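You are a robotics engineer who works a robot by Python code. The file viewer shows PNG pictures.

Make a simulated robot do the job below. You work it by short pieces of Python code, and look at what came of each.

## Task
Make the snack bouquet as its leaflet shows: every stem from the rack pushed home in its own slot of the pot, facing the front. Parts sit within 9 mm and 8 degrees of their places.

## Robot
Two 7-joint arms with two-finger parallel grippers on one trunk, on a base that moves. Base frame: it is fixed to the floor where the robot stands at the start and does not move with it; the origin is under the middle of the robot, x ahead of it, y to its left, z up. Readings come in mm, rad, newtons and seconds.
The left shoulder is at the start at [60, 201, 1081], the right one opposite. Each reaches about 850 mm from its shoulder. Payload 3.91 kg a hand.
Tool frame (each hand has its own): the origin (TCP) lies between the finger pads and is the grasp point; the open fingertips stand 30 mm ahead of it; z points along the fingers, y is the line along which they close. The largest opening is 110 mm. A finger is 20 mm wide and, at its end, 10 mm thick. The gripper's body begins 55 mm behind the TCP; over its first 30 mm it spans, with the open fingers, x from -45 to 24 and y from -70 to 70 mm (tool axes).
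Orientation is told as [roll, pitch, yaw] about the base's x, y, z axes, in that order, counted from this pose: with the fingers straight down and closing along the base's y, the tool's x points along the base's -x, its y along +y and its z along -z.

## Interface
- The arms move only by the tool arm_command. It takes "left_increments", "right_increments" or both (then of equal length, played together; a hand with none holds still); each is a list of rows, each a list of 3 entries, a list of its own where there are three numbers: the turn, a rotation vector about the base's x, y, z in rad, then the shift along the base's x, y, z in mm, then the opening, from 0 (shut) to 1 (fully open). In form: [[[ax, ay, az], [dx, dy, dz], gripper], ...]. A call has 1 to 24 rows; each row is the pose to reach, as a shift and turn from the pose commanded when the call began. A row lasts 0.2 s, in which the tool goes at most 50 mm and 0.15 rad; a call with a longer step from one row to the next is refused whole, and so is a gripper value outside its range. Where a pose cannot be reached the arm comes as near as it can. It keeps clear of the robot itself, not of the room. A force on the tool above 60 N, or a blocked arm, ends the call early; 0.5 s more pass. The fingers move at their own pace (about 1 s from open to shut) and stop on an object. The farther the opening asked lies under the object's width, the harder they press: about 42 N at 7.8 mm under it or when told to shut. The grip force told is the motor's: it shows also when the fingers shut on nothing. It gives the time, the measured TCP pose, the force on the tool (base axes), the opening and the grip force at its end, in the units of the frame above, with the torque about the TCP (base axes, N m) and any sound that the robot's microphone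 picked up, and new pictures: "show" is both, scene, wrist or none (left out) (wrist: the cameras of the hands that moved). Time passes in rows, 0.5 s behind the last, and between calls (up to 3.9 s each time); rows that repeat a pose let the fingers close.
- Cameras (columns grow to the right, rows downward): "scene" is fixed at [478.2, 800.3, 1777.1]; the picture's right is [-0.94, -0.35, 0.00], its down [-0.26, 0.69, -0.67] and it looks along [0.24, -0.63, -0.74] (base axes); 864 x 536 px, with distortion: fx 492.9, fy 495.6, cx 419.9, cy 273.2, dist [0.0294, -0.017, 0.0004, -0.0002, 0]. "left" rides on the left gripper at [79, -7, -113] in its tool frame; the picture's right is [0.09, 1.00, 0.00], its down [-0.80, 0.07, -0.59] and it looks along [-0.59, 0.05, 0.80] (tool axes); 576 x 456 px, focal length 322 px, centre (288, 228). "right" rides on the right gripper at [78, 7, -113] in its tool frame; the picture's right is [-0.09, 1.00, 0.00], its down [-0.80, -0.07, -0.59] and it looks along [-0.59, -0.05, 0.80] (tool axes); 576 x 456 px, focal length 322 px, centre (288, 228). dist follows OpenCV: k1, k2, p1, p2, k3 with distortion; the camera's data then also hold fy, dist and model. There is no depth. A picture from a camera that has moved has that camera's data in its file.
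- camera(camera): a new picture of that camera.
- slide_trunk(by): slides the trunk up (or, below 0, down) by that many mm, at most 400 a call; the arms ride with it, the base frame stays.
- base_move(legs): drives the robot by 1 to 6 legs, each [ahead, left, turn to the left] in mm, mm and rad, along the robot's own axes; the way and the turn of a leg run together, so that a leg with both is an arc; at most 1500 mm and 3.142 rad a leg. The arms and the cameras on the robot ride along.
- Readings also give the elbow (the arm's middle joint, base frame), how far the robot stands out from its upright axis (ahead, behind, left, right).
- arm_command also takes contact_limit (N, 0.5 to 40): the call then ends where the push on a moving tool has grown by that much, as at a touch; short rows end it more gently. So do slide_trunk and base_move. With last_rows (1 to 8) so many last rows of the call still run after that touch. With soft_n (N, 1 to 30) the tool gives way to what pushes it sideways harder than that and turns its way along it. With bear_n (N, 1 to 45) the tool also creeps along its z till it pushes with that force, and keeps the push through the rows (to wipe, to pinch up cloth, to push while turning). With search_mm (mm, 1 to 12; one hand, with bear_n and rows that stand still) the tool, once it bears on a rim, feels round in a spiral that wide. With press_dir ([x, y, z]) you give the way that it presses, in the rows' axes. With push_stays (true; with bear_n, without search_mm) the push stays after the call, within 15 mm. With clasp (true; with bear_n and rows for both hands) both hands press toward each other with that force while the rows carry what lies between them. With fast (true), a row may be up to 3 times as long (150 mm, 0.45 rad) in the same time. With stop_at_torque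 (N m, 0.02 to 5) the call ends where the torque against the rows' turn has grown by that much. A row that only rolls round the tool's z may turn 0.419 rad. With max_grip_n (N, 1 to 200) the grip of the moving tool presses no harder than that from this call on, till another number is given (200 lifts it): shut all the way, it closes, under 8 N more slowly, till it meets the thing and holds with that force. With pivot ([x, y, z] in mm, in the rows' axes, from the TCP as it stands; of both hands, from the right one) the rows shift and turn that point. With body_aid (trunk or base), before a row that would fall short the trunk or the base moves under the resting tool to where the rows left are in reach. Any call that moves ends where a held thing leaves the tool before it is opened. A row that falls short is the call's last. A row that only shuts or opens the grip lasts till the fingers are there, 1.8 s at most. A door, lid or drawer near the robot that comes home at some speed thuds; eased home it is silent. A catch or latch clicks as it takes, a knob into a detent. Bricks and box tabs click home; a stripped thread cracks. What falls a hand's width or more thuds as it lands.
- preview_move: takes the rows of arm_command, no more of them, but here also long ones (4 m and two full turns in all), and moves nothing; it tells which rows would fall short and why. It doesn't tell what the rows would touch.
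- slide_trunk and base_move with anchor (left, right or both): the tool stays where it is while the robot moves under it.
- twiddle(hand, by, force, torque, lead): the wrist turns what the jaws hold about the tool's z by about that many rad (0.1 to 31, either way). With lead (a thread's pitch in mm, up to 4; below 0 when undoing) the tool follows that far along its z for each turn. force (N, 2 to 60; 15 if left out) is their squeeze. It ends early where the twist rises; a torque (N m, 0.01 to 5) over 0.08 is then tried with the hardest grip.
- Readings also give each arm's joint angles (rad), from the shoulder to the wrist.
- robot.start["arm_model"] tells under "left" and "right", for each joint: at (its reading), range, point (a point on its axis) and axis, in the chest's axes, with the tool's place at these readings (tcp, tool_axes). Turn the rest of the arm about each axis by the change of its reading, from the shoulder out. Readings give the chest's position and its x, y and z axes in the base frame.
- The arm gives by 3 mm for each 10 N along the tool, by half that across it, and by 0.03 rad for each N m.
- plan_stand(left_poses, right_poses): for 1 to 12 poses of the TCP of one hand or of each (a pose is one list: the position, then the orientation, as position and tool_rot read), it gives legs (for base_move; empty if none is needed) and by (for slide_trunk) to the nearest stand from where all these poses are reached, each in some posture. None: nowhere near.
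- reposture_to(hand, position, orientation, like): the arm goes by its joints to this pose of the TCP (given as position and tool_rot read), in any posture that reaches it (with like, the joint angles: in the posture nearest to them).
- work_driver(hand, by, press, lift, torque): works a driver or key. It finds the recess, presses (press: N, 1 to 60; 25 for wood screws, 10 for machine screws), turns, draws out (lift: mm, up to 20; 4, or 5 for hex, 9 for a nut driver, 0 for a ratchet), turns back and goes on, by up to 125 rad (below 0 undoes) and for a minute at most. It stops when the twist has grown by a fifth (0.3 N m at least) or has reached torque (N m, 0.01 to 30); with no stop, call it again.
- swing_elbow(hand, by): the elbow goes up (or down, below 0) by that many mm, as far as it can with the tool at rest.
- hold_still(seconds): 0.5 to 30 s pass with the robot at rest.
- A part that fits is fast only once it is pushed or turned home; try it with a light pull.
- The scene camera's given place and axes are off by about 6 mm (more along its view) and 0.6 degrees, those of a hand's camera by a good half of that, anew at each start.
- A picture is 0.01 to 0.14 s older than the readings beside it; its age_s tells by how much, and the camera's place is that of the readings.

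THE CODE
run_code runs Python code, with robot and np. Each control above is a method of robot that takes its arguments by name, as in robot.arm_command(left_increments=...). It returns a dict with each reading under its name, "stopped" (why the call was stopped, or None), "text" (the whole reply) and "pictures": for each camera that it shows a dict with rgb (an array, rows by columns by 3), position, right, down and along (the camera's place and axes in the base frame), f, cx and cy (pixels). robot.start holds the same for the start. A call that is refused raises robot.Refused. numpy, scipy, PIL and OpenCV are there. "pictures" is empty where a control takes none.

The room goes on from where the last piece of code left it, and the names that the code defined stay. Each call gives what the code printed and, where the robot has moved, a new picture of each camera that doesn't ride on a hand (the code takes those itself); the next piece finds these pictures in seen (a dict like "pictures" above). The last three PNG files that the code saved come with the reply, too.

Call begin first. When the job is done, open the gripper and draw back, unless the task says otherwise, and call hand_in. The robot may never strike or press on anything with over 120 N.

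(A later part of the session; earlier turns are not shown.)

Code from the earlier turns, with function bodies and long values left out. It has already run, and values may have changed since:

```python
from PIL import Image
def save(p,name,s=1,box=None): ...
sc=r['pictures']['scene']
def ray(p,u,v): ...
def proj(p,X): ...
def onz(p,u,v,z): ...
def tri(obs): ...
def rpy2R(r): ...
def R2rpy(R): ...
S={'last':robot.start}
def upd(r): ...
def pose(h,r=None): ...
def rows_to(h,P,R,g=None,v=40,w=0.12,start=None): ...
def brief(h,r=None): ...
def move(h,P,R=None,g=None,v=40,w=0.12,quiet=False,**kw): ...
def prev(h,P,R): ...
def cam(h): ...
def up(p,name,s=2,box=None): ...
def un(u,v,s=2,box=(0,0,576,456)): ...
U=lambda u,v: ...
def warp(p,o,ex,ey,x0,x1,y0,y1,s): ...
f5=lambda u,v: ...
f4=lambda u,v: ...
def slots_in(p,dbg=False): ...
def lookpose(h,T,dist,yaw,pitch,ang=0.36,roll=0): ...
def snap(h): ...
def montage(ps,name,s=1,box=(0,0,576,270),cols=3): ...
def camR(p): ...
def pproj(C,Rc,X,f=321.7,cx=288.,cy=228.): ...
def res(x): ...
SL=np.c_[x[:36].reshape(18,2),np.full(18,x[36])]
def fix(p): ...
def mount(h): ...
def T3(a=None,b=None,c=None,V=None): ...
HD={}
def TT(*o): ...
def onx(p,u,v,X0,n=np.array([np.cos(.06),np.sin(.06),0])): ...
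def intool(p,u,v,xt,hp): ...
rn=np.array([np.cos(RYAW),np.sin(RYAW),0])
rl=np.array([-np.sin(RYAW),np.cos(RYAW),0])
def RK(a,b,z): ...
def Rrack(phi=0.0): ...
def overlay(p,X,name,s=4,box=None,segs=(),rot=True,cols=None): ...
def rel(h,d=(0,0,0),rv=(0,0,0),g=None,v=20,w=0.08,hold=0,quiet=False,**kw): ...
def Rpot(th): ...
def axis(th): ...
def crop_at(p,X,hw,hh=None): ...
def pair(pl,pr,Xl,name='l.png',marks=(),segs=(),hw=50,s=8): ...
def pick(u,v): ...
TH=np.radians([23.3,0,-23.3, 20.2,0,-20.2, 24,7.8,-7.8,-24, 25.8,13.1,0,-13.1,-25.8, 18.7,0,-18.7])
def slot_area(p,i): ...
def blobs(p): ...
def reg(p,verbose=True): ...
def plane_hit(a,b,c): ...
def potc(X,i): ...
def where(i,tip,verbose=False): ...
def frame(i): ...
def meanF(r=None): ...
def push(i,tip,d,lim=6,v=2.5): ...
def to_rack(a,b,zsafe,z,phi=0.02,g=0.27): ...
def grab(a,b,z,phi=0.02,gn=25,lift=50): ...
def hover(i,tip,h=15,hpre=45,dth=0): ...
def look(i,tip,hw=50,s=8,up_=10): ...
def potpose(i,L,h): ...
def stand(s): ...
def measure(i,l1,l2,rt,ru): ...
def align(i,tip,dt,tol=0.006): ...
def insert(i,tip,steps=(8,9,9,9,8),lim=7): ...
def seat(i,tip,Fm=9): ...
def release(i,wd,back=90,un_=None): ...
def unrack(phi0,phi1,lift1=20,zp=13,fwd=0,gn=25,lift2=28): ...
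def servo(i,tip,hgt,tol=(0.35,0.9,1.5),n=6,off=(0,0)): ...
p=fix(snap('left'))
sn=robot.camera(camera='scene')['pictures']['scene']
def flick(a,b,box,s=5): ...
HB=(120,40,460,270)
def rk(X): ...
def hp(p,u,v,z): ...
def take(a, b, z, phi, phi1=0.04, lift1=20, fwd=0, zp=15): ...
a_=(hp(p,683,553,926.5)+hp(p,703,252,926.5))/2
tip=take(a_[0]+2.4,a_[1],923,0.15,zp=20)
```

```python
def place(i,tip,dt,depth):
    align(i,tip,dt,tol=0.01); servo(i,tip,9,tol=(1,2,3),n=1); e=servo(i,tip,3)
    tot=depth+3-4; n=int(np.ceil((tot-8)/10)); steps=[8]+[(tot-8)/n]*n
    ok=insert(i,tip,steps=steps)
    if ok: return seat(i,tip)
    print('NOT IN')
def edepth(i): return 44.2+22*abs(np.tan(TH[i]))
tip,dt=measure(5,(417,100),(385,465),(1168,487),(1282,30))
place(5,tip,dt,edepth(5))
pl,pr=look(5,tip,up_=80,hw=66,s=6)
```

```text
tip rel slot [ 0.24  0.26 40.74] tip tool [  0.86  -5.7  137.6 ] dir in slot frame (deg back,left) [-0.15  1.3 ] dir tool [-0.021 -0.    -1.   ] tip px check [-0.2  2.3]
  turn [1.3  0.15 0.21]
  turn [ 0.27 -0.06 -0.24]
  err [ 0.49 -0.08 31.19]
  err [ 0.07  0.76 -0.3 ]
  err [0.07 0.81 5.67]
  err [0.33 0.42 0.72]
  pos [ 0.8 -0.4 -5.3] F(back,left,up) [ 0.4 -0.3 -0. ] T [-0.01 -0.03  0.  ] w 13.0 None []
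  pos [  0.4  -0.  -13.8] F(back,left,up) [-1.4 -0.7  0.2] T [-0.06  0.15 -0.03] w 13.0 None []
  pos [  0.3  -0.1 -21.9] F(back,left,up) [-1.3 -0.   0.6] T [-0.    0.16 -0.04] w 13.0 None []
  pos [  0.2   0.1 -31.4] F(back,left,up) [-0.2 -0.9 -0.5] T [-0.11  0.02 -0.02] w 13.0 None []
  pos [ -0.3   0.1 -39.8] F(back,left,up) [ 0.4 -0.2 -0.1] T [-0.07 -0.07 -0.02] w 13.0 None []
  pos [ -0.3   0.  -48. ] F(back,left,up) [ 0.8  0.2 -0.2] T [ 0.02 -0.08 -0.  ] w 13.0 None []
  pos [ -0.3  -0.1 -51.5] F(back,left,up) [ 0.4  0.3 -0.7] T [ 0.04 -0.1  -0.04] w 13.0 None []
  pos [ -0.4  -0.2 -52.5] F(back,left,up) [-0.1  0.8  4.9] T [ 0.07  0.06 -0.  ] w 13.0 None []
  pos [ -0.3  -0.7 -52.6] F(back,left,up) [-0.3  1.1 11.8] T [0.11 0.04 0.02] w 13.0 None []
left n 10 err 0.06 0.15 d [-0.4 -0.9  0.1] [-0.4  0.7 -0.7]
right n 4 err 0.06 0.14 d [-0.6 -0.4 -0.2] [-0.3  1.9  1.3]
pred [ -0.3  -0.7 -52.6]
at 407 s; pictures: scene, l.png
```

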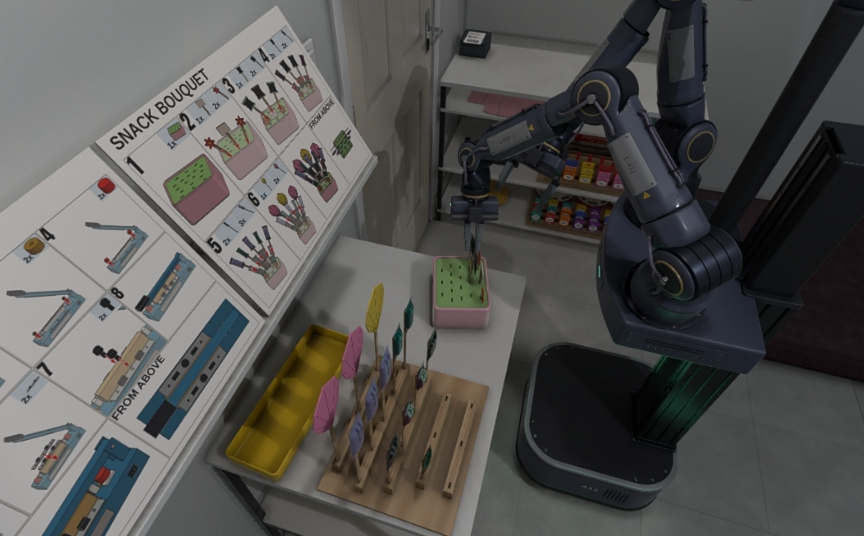

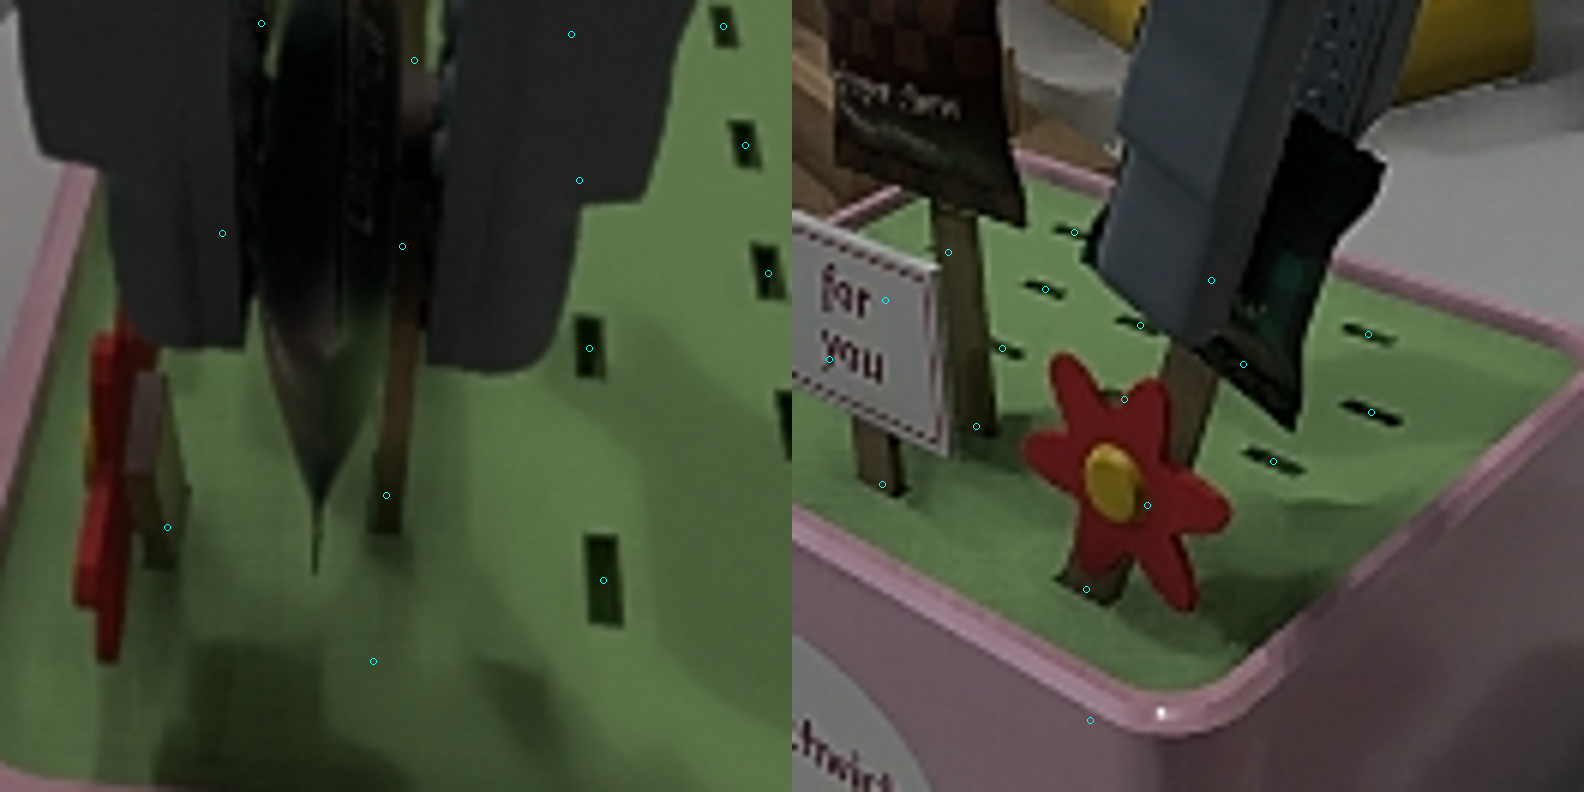

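```python
def go(h,P,R,**kw):
    rows=rows_to(h,P,R,None,100,0.3)
    t=robot.preview_move(**{h+'_increments':rows})['text']
    if 'every row' not in t: raise Exception(t)
    kw.setdefault('quiet',True)
    r=move(h,P,R,**kw)
    if r['stopped']: raise Exception(r['stopped'])
    e=np.linalg.norm(pose(h)[0]-P)
    if e>6: raise Exception('short by %.1f'%e)
    return r
release(5,20,back=80)
go('left',SL[5]+[0,0,230],Rpot(0))
go('left',RK(610,130,1085),Rrack(0.1))
go('left',RK(610,443.5,1060),Rrack(0.15),g=32/110)
go('left',RK(618,443.5,975),Rrack(0.15),v=15,contact_limit=3)
p=fix(snap('left'))
overlay(p,list(HD['g1'])+[RK(636.5,443.5,818)],'l.png',4,HB);
```

```text
left p [683.7, -55.9, 935.6] rot [0.008, -0.368, 1.932] F [-0.1, -0.5, -0.3] T [-0.03, 0.03, 0.01] w 20.2 gf 0.1 stop None t 409.3
    left_mean force: [-0.39, -0.02, 0.12]
left p [691.1, -81.4, 1011.5] rot [-0.001, -0.369, 1.933] F [0.4, -0.8, 0.6] T [-0.02, 0.0, 0.02] w 20.2 gf 0.2 stop None t 412.1
at 423 s; pictures: scene, l.png
```

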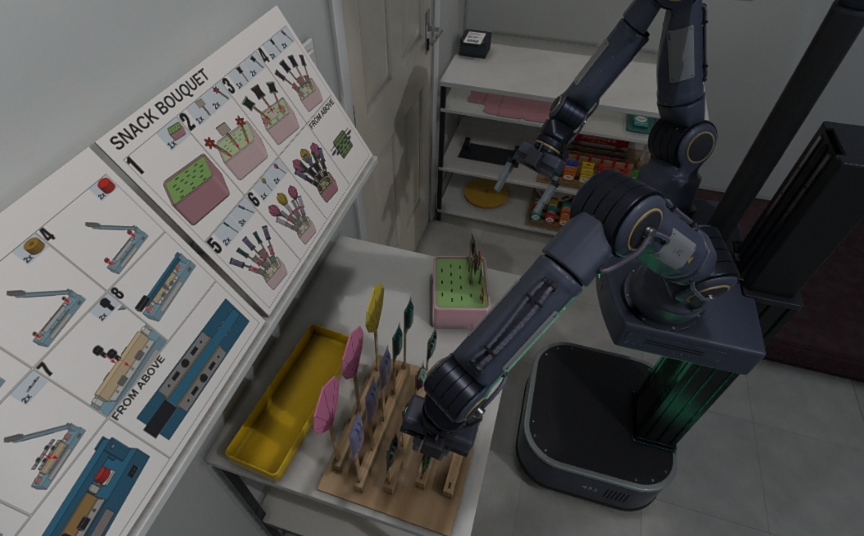

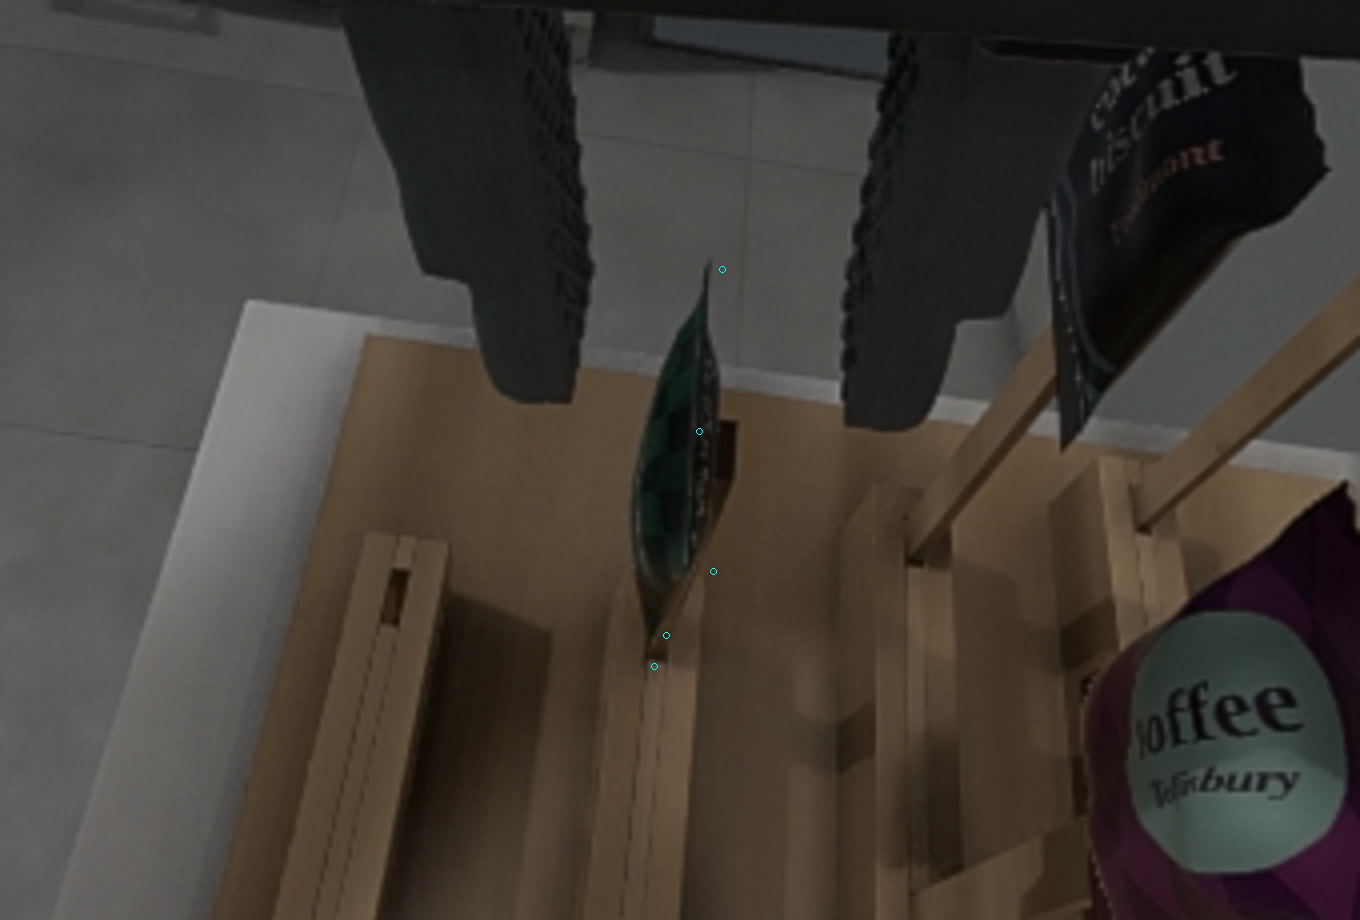

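```python
a_=(hp(p,688,573,926.5)+hp(p,709,260,926.5))/2; print(a_)
tip=take(a_[0]+2.4,a_[1],923,0.15,zp=20)
go('left',RK(600,443,1080),Rrack(0))
go('left',RK(620,170,1110),Rrack(0))
hover(3,tip,h=40,hpre=110)
pl,pr=look(3,tip,hw=57,s=7,up_=15)
```

```text
[625.289 443.735 926.5  ]
left p [594.2, 481.4, 920.7] rot [-0.147, -0.008, 1.634] F [0.3, 0.3, 0.3] T [0.02, 0.01, 0.0] w 32.4 gf 0.1 stop None t 425.7
left p [594.5, 482.3, 921.8] rot [-0.14, -0.001, 1.635] F [2.8, 0.1, 0.6] T [0.0, 0.02, 0.02] w 14.4 gf 9.0 stop None t 428.6
    left_mean force: [1.66, -0.09, 0.11]
left p [594.7, 482.6, 921.9] rot [-0.138, 0.0, 1.633] F [2.8, -0.9, 0.7] T [-0.09, 0.08, -0.03] w 14.4 gf 8.9 stop None t 429.3
    left_mean force: [2.16, -0.77, -0.36]
left p [594.7, 482.5, 943.0] rot [-0.141, -0.004, 1.633] F [-2.3, 0.0, 1.2] T [0.04, 0.16, 0.0] w 14.4 gf 8.6 stop None t 430.6
    left_mean force: [-1.57, -0.51, 0.18]
left p [594.7, 483.7, 944.4] rot [-0.037, -0.002, 1.633] F [0.7, 0.1, 0.1] T [0.0, 0.03, -0.02] w 13.5 gf 10.9 stop None t 432.2
    left_mean force: [0.31, -0.22, -0.4]
left p [595.0, 483.4, 944.2] rot [-0.037, -0.002, 1.632] F [-0.4, -0.1, 0.1] T [-0.04, 0.03, -0.01] w 13.3 gf 23.8 stop None t 433.1
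    left_mean force: [0.11, 0.18, -0.28]
left p [595.0, 482.6, 972.3] rot [-0.037, -0.002, 1.632] F [-0.2, -0.3, -0.7] T [0.01, -0.01, 0.02] w 13.3 gf 23.9 stop None t 434.4
    left_mean force: [-0.31, -0.29, 0.3]
left p [616.8, 107.3, 1021.7] rot [0.002, 0.349, 1.934] F [0.6, 0.2, -0.6] T [0.03, -0.03, 0.03] w 13.3 gf 24.0 stop None t 442.5
[-0.361, 0.447, -0.607, 1.937, 0.37, 0.768, 1.381]
left n 10 err 0.13 1.61 d [ 0.4 -0.1  0.3] [-1.2 -3.5 -1.6]
right n 4 err 0.04 0.14 d [-0.2  0.1 -0.4] [-0.5  0.9 -0.5]
pred [-2.3  1.9 39.7]
at 444 s; pictures: scene, l.png
```

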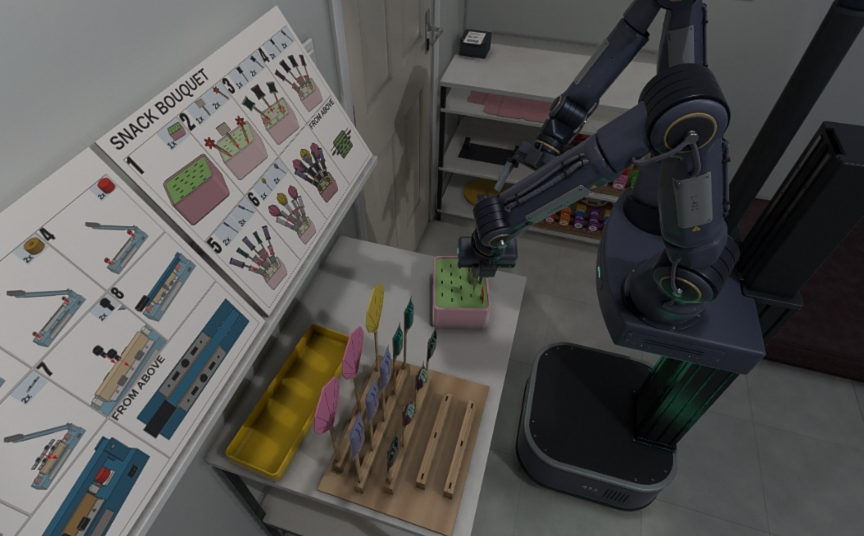

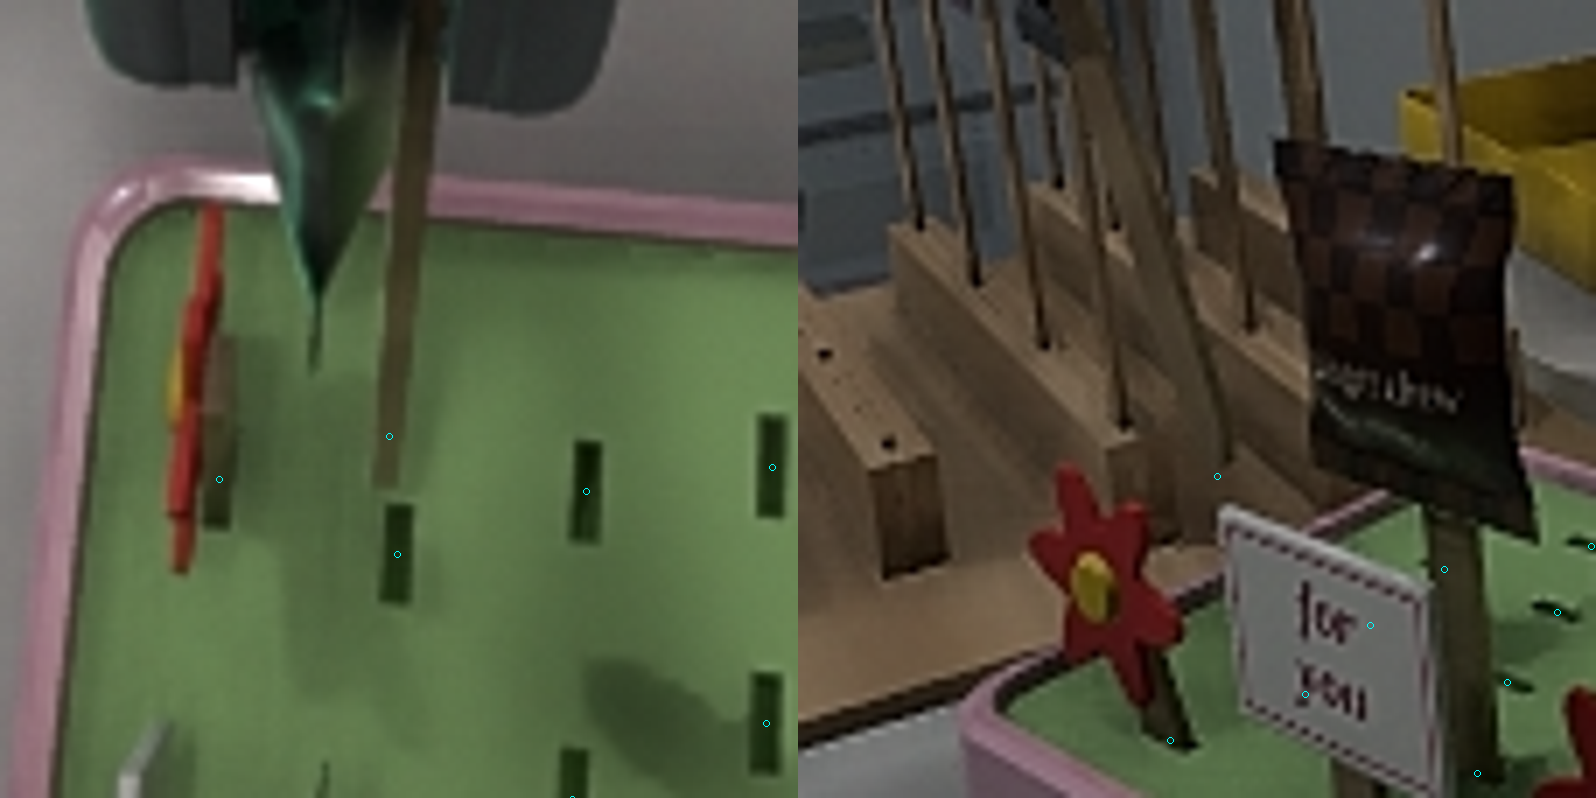

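```python
def measure1(i,l1,l2,L,xp=None):
    pl=S['pics'][0]; Rv,tv=pl['Rv'],pl['tcpv']
    def tr(q):
        o,w=ray(*pick(*q)); return Rv.T@(o-tv),Rv.T@w
    o,w2=tr(l2); _,w1=tr(l1); n=np.cross(w1,w2)
    E=o+w2*(L-o[2])/w2[2]
    ony=lambda x,z: o[1]-(n[0]*(x-o[0])+n[2]*(z-o[2]))/n[1]
    t=np.array([E[0]-2.0,E[1],L])
    xp=0.5*t[0] if xp is None else xp
    top=np.array([xp,ony(xp+5,20),20]); dt=(top-t)/np.linalg.norm(top-t)
    print('tip tool',t.round(2),'top',top.round(2),'dir tool',dt.round(3),'rel slot',potc(tv+Rv@t,i).round(1))
    return t,dt
measure(3,(417,130),(386,488),(1220,470),(1100,100))
tip,dt=measure1(3,(417,130),(386,488),tip[2]+0.7)
place(3,tip,dt,edepth(3))
pl,pr=look(3,tip,up_=80,hw=66,s=6)
```

```text
tip rel slot [-2.24  0.5  40.7 ] tip tool [  1.36  -6.02 134.85] dir in slot frame (deg back,left) [-0.16  0.03] dir tool [-0.003  0.001 -1.   ] tip px check [-0.5  6. ]
tip tool [  3.41  -5.92 136.5 ] top [ 1.71 -5.72 20.  ] dir tool [-0.015  0.002 -1.   ] rel slot [-2.3 -1.5 39. ]
  turn [ 0.7   0.17 -0.11]
  turn [ 0.08 -0.14  0.29]
  err [-1.97 -2.15 31.21]
  err [-0.37 -0.08 -1.19]
  err [-0.35 -0.08  4.87]
  err [-0.39  0.   -0.16]
  err [-0.34 -0.05 -0.06]
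  pos [-0.2  0.6 -4.9] F(back,left,up) [-0.1 -0.4 -0. ] T [-0.07  0.01 -0.02] w 13.3 None []
  pos [ -0.1   0.3 -13.7] F(back,left,up) [ 0.4 -1.   0.6] T [-0.09  0.02  0.01] w 13.3 None []
  pos [ -0.2   0.2 -23. ] F(back,left,up) [ 0.3 -0.4 -0. ] T [-0.04 -0.01 -0.03] w 13.3 None []
  pos [ -0.2   0.1 -31. ] F(back,left,up) [-0.1  0.2 -0.1] T [-0.    0.02  0.01] w 13.3 None []
  pos [ -0.3  -0.5 -39.5] F(back,left,up) [ 0.  -0.1 -0.1] T [-0.   -0.01  0.01] w 13.3 None []
  pos [ -0.2   0.1 -48.6] F(back,left,up) [-0.2 -0.4  0. ] T [ 0.03 -0.01  0.01] w 13.3 None []
  pos [  0.3  -0.2 -51.8] F(back,left,up) [-1.1  0.1 -0. ] T [ 0.02  0.08 -0.01] w 13.3 None []
  pos [  0.4  -0.1 -52.6] F(back,left,up) [-0.8  0.5  4.2] T [ 0.02  0.05 -0.  ] w 13.3 None []
  pos [  0.5  -0.2 -52.8] F(back,left,up) [-2.4  0.2 15.1] T [ 0.03  0.15 -0.02] w 13.3 None []
left n 8 err 0.09 0.45 d [ 0.3 -0.4 -0.1] [-1.1 -1.4 -0.5]
right n 4 err 0.06 0.15 d [-0.3  0.2 -0.2] [-1.1  0.8 -0.1]
pred [  0.5  -0.3 -52.8]
at 464 s; pictures: scene, l.png
```

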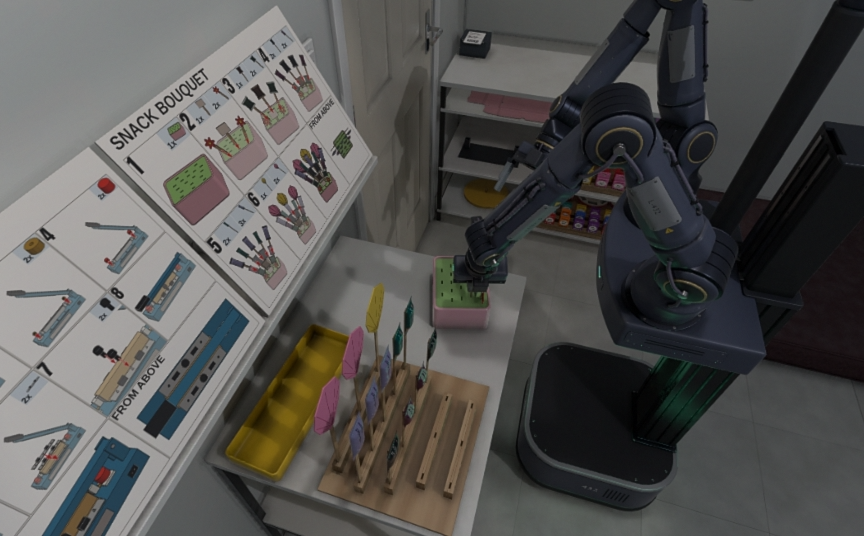

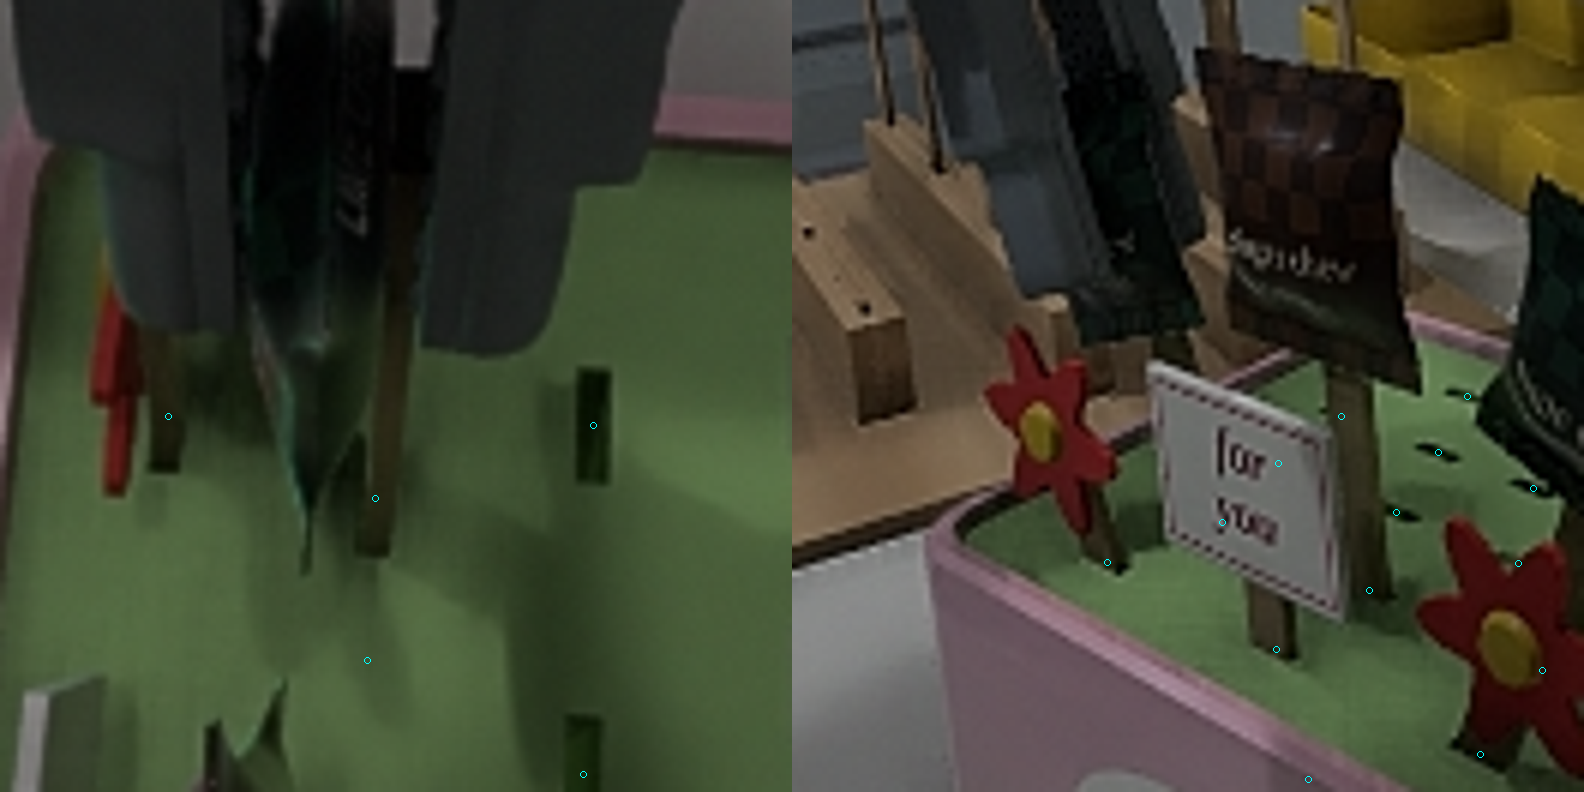

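```python
release(3,20,back=80)
def unrack(phi0,phi1,lift1=20,zp=13,fwd=0,gn=25,lift2=28):
    d=-Rrack(0.03)[:,2]
    rel('left',d*lift1,v=5,hold=2)
    piv=Rrack(phi0)[:,2]*zp
    if abs(phi0-phi1)>0.01: rel('left',d*2-rn*fwd,rv=rl*(phi0-phi1),w=0.018,pivot=piv.tolist(),hold=2)
    rel('left',g=0,hold=3,max_grip_n=gn)
    rel('left',-Rrack(phi1)[:,2]*lift2,v=7,hold=2)
go('left',RK(640,150,1120),Rrack(0.1))
go('left',RK(655,245,1120),Rrack(0.2),g=36/110)
go('left',RK(668,245,1040),Rrack(0.2),v=15,contact_limit=3)
p=fix(snap('left'))
overlay(p,list(HD['d2'])+[RK(691.5,245.5,818)]+list(HD['t2']),'l.png',4,HB);
```

```text
left p [631.5, 80.0, 936.3] rot [0.007, 0.335, 1.926] F [-0.4, 0.7, 0.1] T [0.0, 0.0, 0.01] w 20.1 gf 0.2 stop None t 465.8
    left_mean force: [0.09, -0.19, 0.13]
left p [621.9, 104.5, 1012.5] rot [0.005, 0.334, 1.926] F [-0.6, 0.6, -0.6] T [0.03, -0.02, 0.02] w 20.1 gf 0.1 stop None t 468.6
at 475 s; pictures: scene, l.png
```

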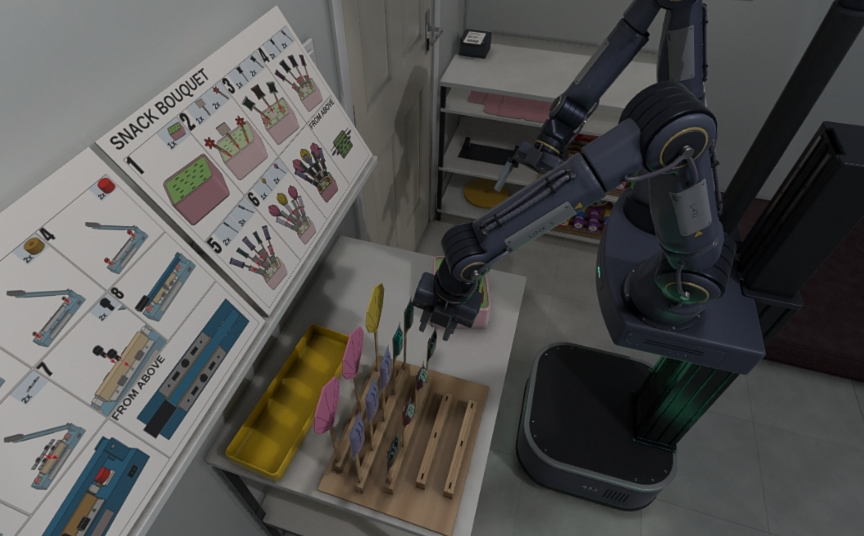

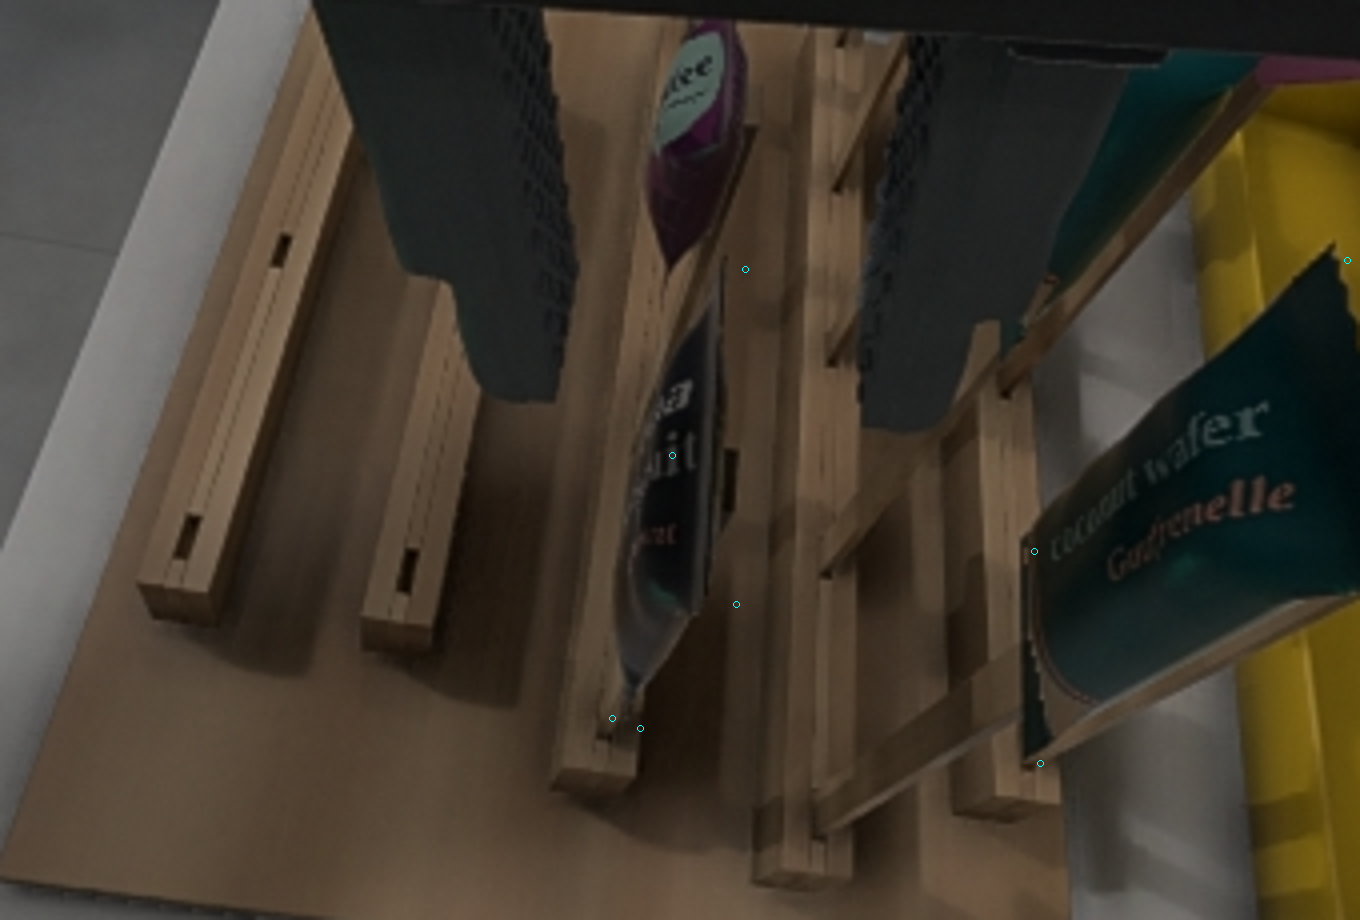

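```python
a_=(hp(p,706,597,995)+hp(p,725,257,995))/2; print(a_,hp(p,1335,243,1056.5))
tip=take(a_[0]+2.6,a_[1],982,0.17,phi1=0.06,lift1=22,fwd=4,zp=20)
go('left',RK(660,245,1080),Rrack(0.03))
go('left',RK(660,200,1180),Rrack(0))
go('left',SL[8]+[0,0,340],Rpot(0))
hover(8,tip,h=40,hpre=130)
pl,pr=look(8,tip,hw=57,s=7,up_=15)
```

```text
[677.886 245.989 995.   ] [ 730.601  247.274 1056.5  ]
left p [661.2, 286.6, 981.4] rot [-0.168, -0.004, 1.626] F [-0.4, 0.5, 0.0] T [0.01, 0.01, 0.0] w 36.3 gf 0.1 stop None t 478.1
left p [661.4, 286.5, 981.3] rot [-0.158, -0.002, 1.625] F [-1.4, 0.5, 0.1] T [-0.05, 0.24, 0.01] w 15.7 gf 10.1 stop None t 481.8
    left_mean force: [-0.74, -0.15, 0.03]
left p [661.7, 287.5, 1004.9] rot [-0.158, -0.002, 1.625] F [-1.6, -0.5, 0.2] T [0.01, 0.26, -0.02] w 15.7 gf 9.8 stop None t 483.3
    left_mean force: [-1.61, -0.27, 0.05]
left p [658.6, 287.5, 1007.4] rot [-0.055, -0.004, 1.623] F [-0.3, -0.4, -0.1] T [0.01, 0.03, -0.01] w 13.8 gf 8.5 stop None t 485.2
    left_mean force: [0.03, -0.26, -0.09]
left p [658.5, 287.7, 1007.5] rot [-0.052, -0.005, 1.623] F [-0.4, 0.1, -0.7] T [0.0, 0.05, 0.0] w 13.2 gf 24.8 stop None t 486.1
    left_mean force: [-0.17, 0.07, -0.24]
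left p [659.5, 287.2, 1034.0] rot [-0.055, -0.006, 1.624] F [0.0, -0.3, 0.2] T [-0.02, 0.01, 0.01] w 13.2 gf 23.9 stop None t 487.8
    left_mean force: [0.4, 0.27, -0.35]
left p [692.9, -24.7, 1090.4] rot [0.002, -0.138, 1.929] F [0.2, -0.8, -0.4] T [0.0, -0.02, 0.01] w 13.2 gf 24.1 stop None t 496.9
[-0.855, 0.815, -0.712, 1.412, 0.047, 1.236, 2.103]
left n 9 err 0.05 0.11 d [ 0.5 -1.5  0.8] [-0.2 -1.5 -0.9]
right n 4 err 0.07 0.28 d [-0.8  0.1  0.1] [1.  1.7 0.6]
pred [-0.7  1.1 41.1]
at 498 s; pictures: scene, l.png
```

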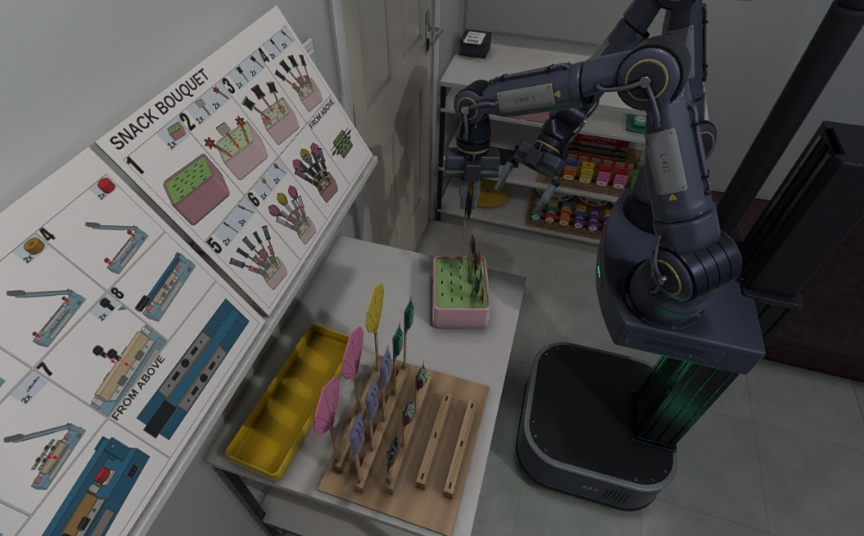

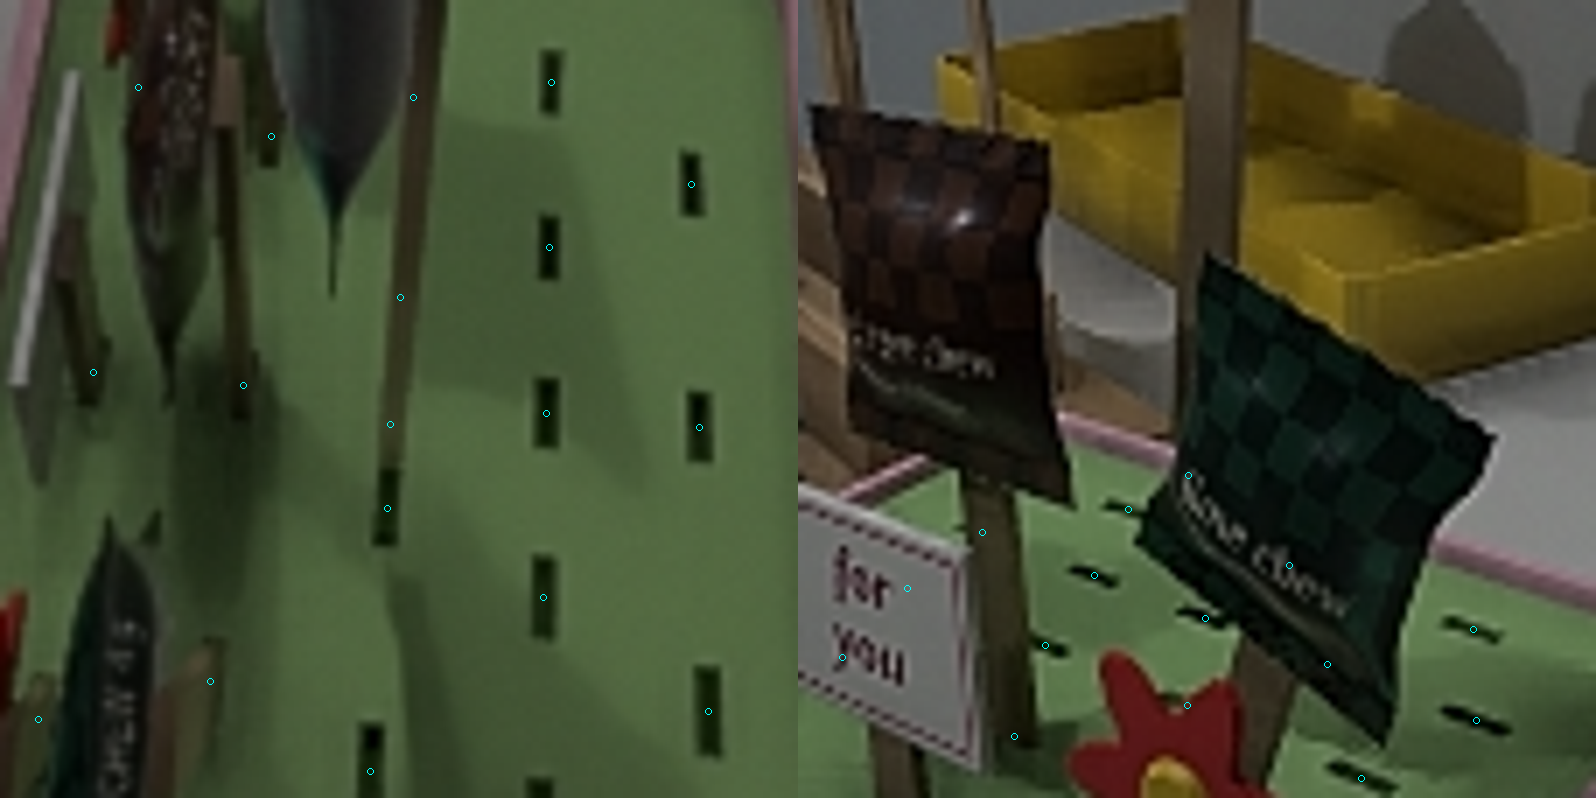

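```python
tip,dt=measure1(8,(414.5,180),(392,467),tip[2]+0.7,xp=1)
place(8,tip,dt,edepth(8))
pl,pr=look(8,tip,up_=110,hw=80,s=5)
```

```text
tip tool [  3.09  -6.48 196.  ] top [ 1.   -5.63 20.  ] dir tool [-0.012  0.005 -1.   ] rel slot [-0.1 -2.  40.4]
  turn [ 0.54  0.36 -0.04]
  turn [ 0.58  0.29 -0.05]
  err [-0.23 -2.12 30.57]
  err [-0.55 -1.51  0.92]
  err [-0.41 -1.5   6.9 ]
  err [-0.4  -0.38 -1.34]
  err [ 0.5  -0.16 -0.74]
  err [0.46 0.33 0.26]
  err [0.41 0.33 0.25]
  err [-0.62  0.53 -0.67]
  err [ 0.24 -0.1   1.18]
  pos [ 0.  -0.2 -4.9] F(back,left,up) [-0.3 -0.3 -0.1] T [ 0.   -0.   -0.03] w 13.2 None []
  pos [  0.1  -0.2 -14. ] F(back,left,up) [-0.3 -0.9 -0.8] T [-0.12  0.01  0.03] w 13.2 None []
  pos [  0.2   0.8 -24.8] F(back,left,up) [ 0.4 -0.  -0.4] T [-0.07  0.03 -0.01] w 13.2 None []
  pos [ -0.3   0.1 -34.3] F(back,left,up) [-0.2 -0.1 -0.2] T [-0.   -0.03  0.02] w 13.2 None []
  pos [ -0.1  -0.2 -43.3] F(back,left,up) [-0.3  1.  -0.4] T [ 0.07 -0.    0.03] w 13.2 None []
  pos [ -0.4  -0.5 -45.3] F(back,left,up) [0.4 0.  1.2] T [ 0.01 -0.04  0.03] w 13.2 None []
  pos [ -0.4  -0.5 -45.5] F(back,left,up) [-0.6  0.5  9.2] T [ 0.02 -0.01  0.01] w 13.2 None []
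left n 8 err 0.12 0.82 d [ 0.3 -0.7 -0.2] [-0.9 -1.5  0.4]
right n 4 err 0.05 0.12 d [-0.8 -0.3  0. ] [1.4 1.3 0.9]
pred [ -0.4  -0.5 -45.6]
at 520 s; pictures: scene, l.png
```

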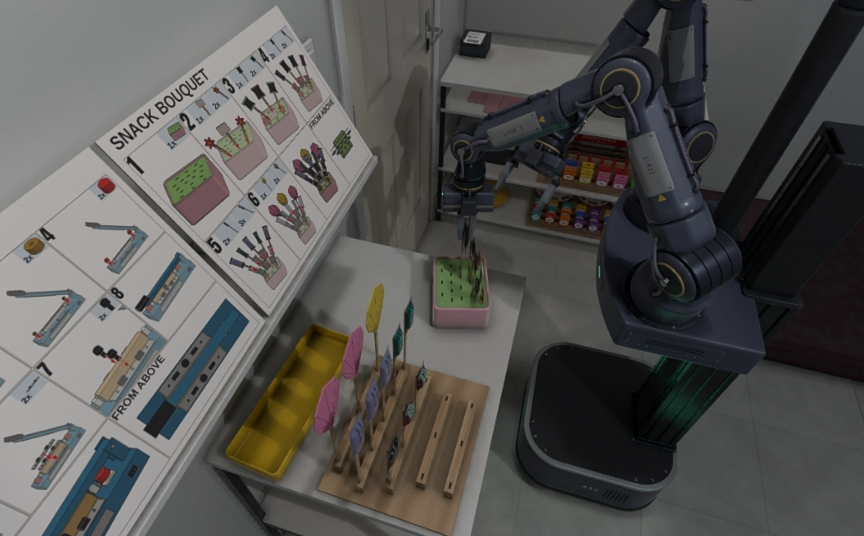

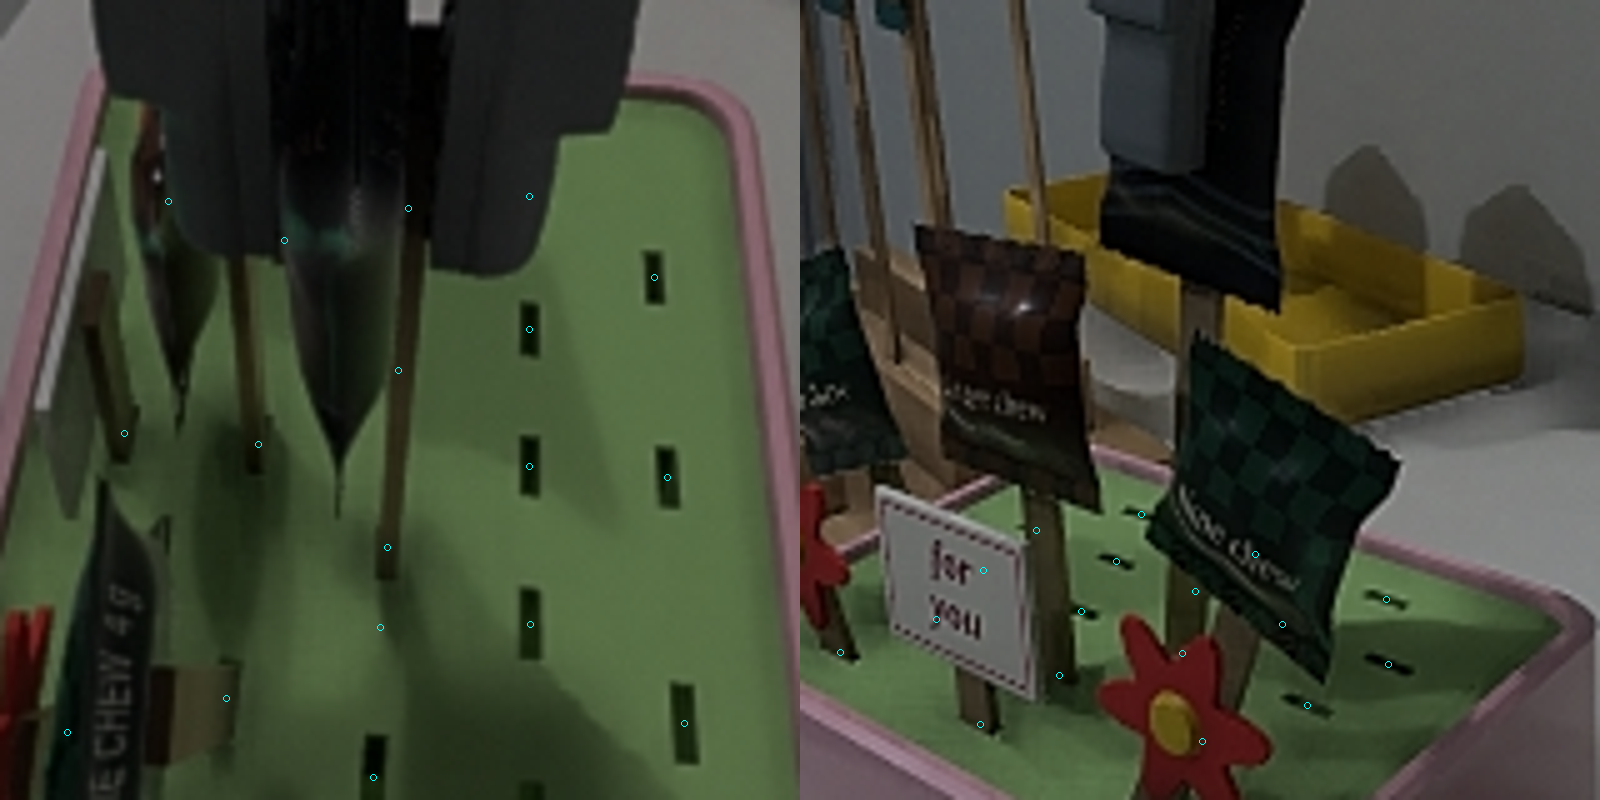

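```python
release(8,21,back=80)
go('right',[570,-330,1120],rpy2R([0,-0.5,1.0]))
go('right',[500,-480,1150],rpy2R([0,-0.1,0.4]))
go('left',RK(600,100,1160),Rrack(0.1))
stand(-400)
def hoverrack(a,b,z,phi,zs,gw=36):
    go('left',RK(a-(zs-z)*0.16,b,zs),Rrack(phi),g=gw/110)
    go('left',RK(a,b,z),Rrack(phi),v=15,contact_limit=3)
    return fix(snap('left'))
go('left',RK(630,150,1160),Rrack(0.1))
p=hoverrack(665,320.5,1040,0.2,1120)
overlay(p,list(HD['p2'])+[RK(691.5,320.5,818)]+list(HD['t1']),'l.png',4,HB); print(S['last']['left_joint angles'])
```

```text
left p [693.6, -13.8, 1006.2] rot [0.016, -0.149, 1.932] F [0.1, -0.4, 0.4] T [-0.02, -0.03, 0.0] w 21.2 gf 0.0 stop None t 522.1
    left_mean force: [-0.11, -0.01, 0.66]
left p [696.3, -21.4, 1085.7] rot [0.016, -0.149, 1.932] F [-0.4, -0.5, 0.0] T [-0.04, -0.01, 0.02] w 21.2 gf 0.0 stop None t 524.9
base [223.0, -293.8, 0.091] None
[0.396, 0.738, -0.745, 1.014, 0.463, 1.145, 0.499]
at 540 s; pictures: scene, l.png
```

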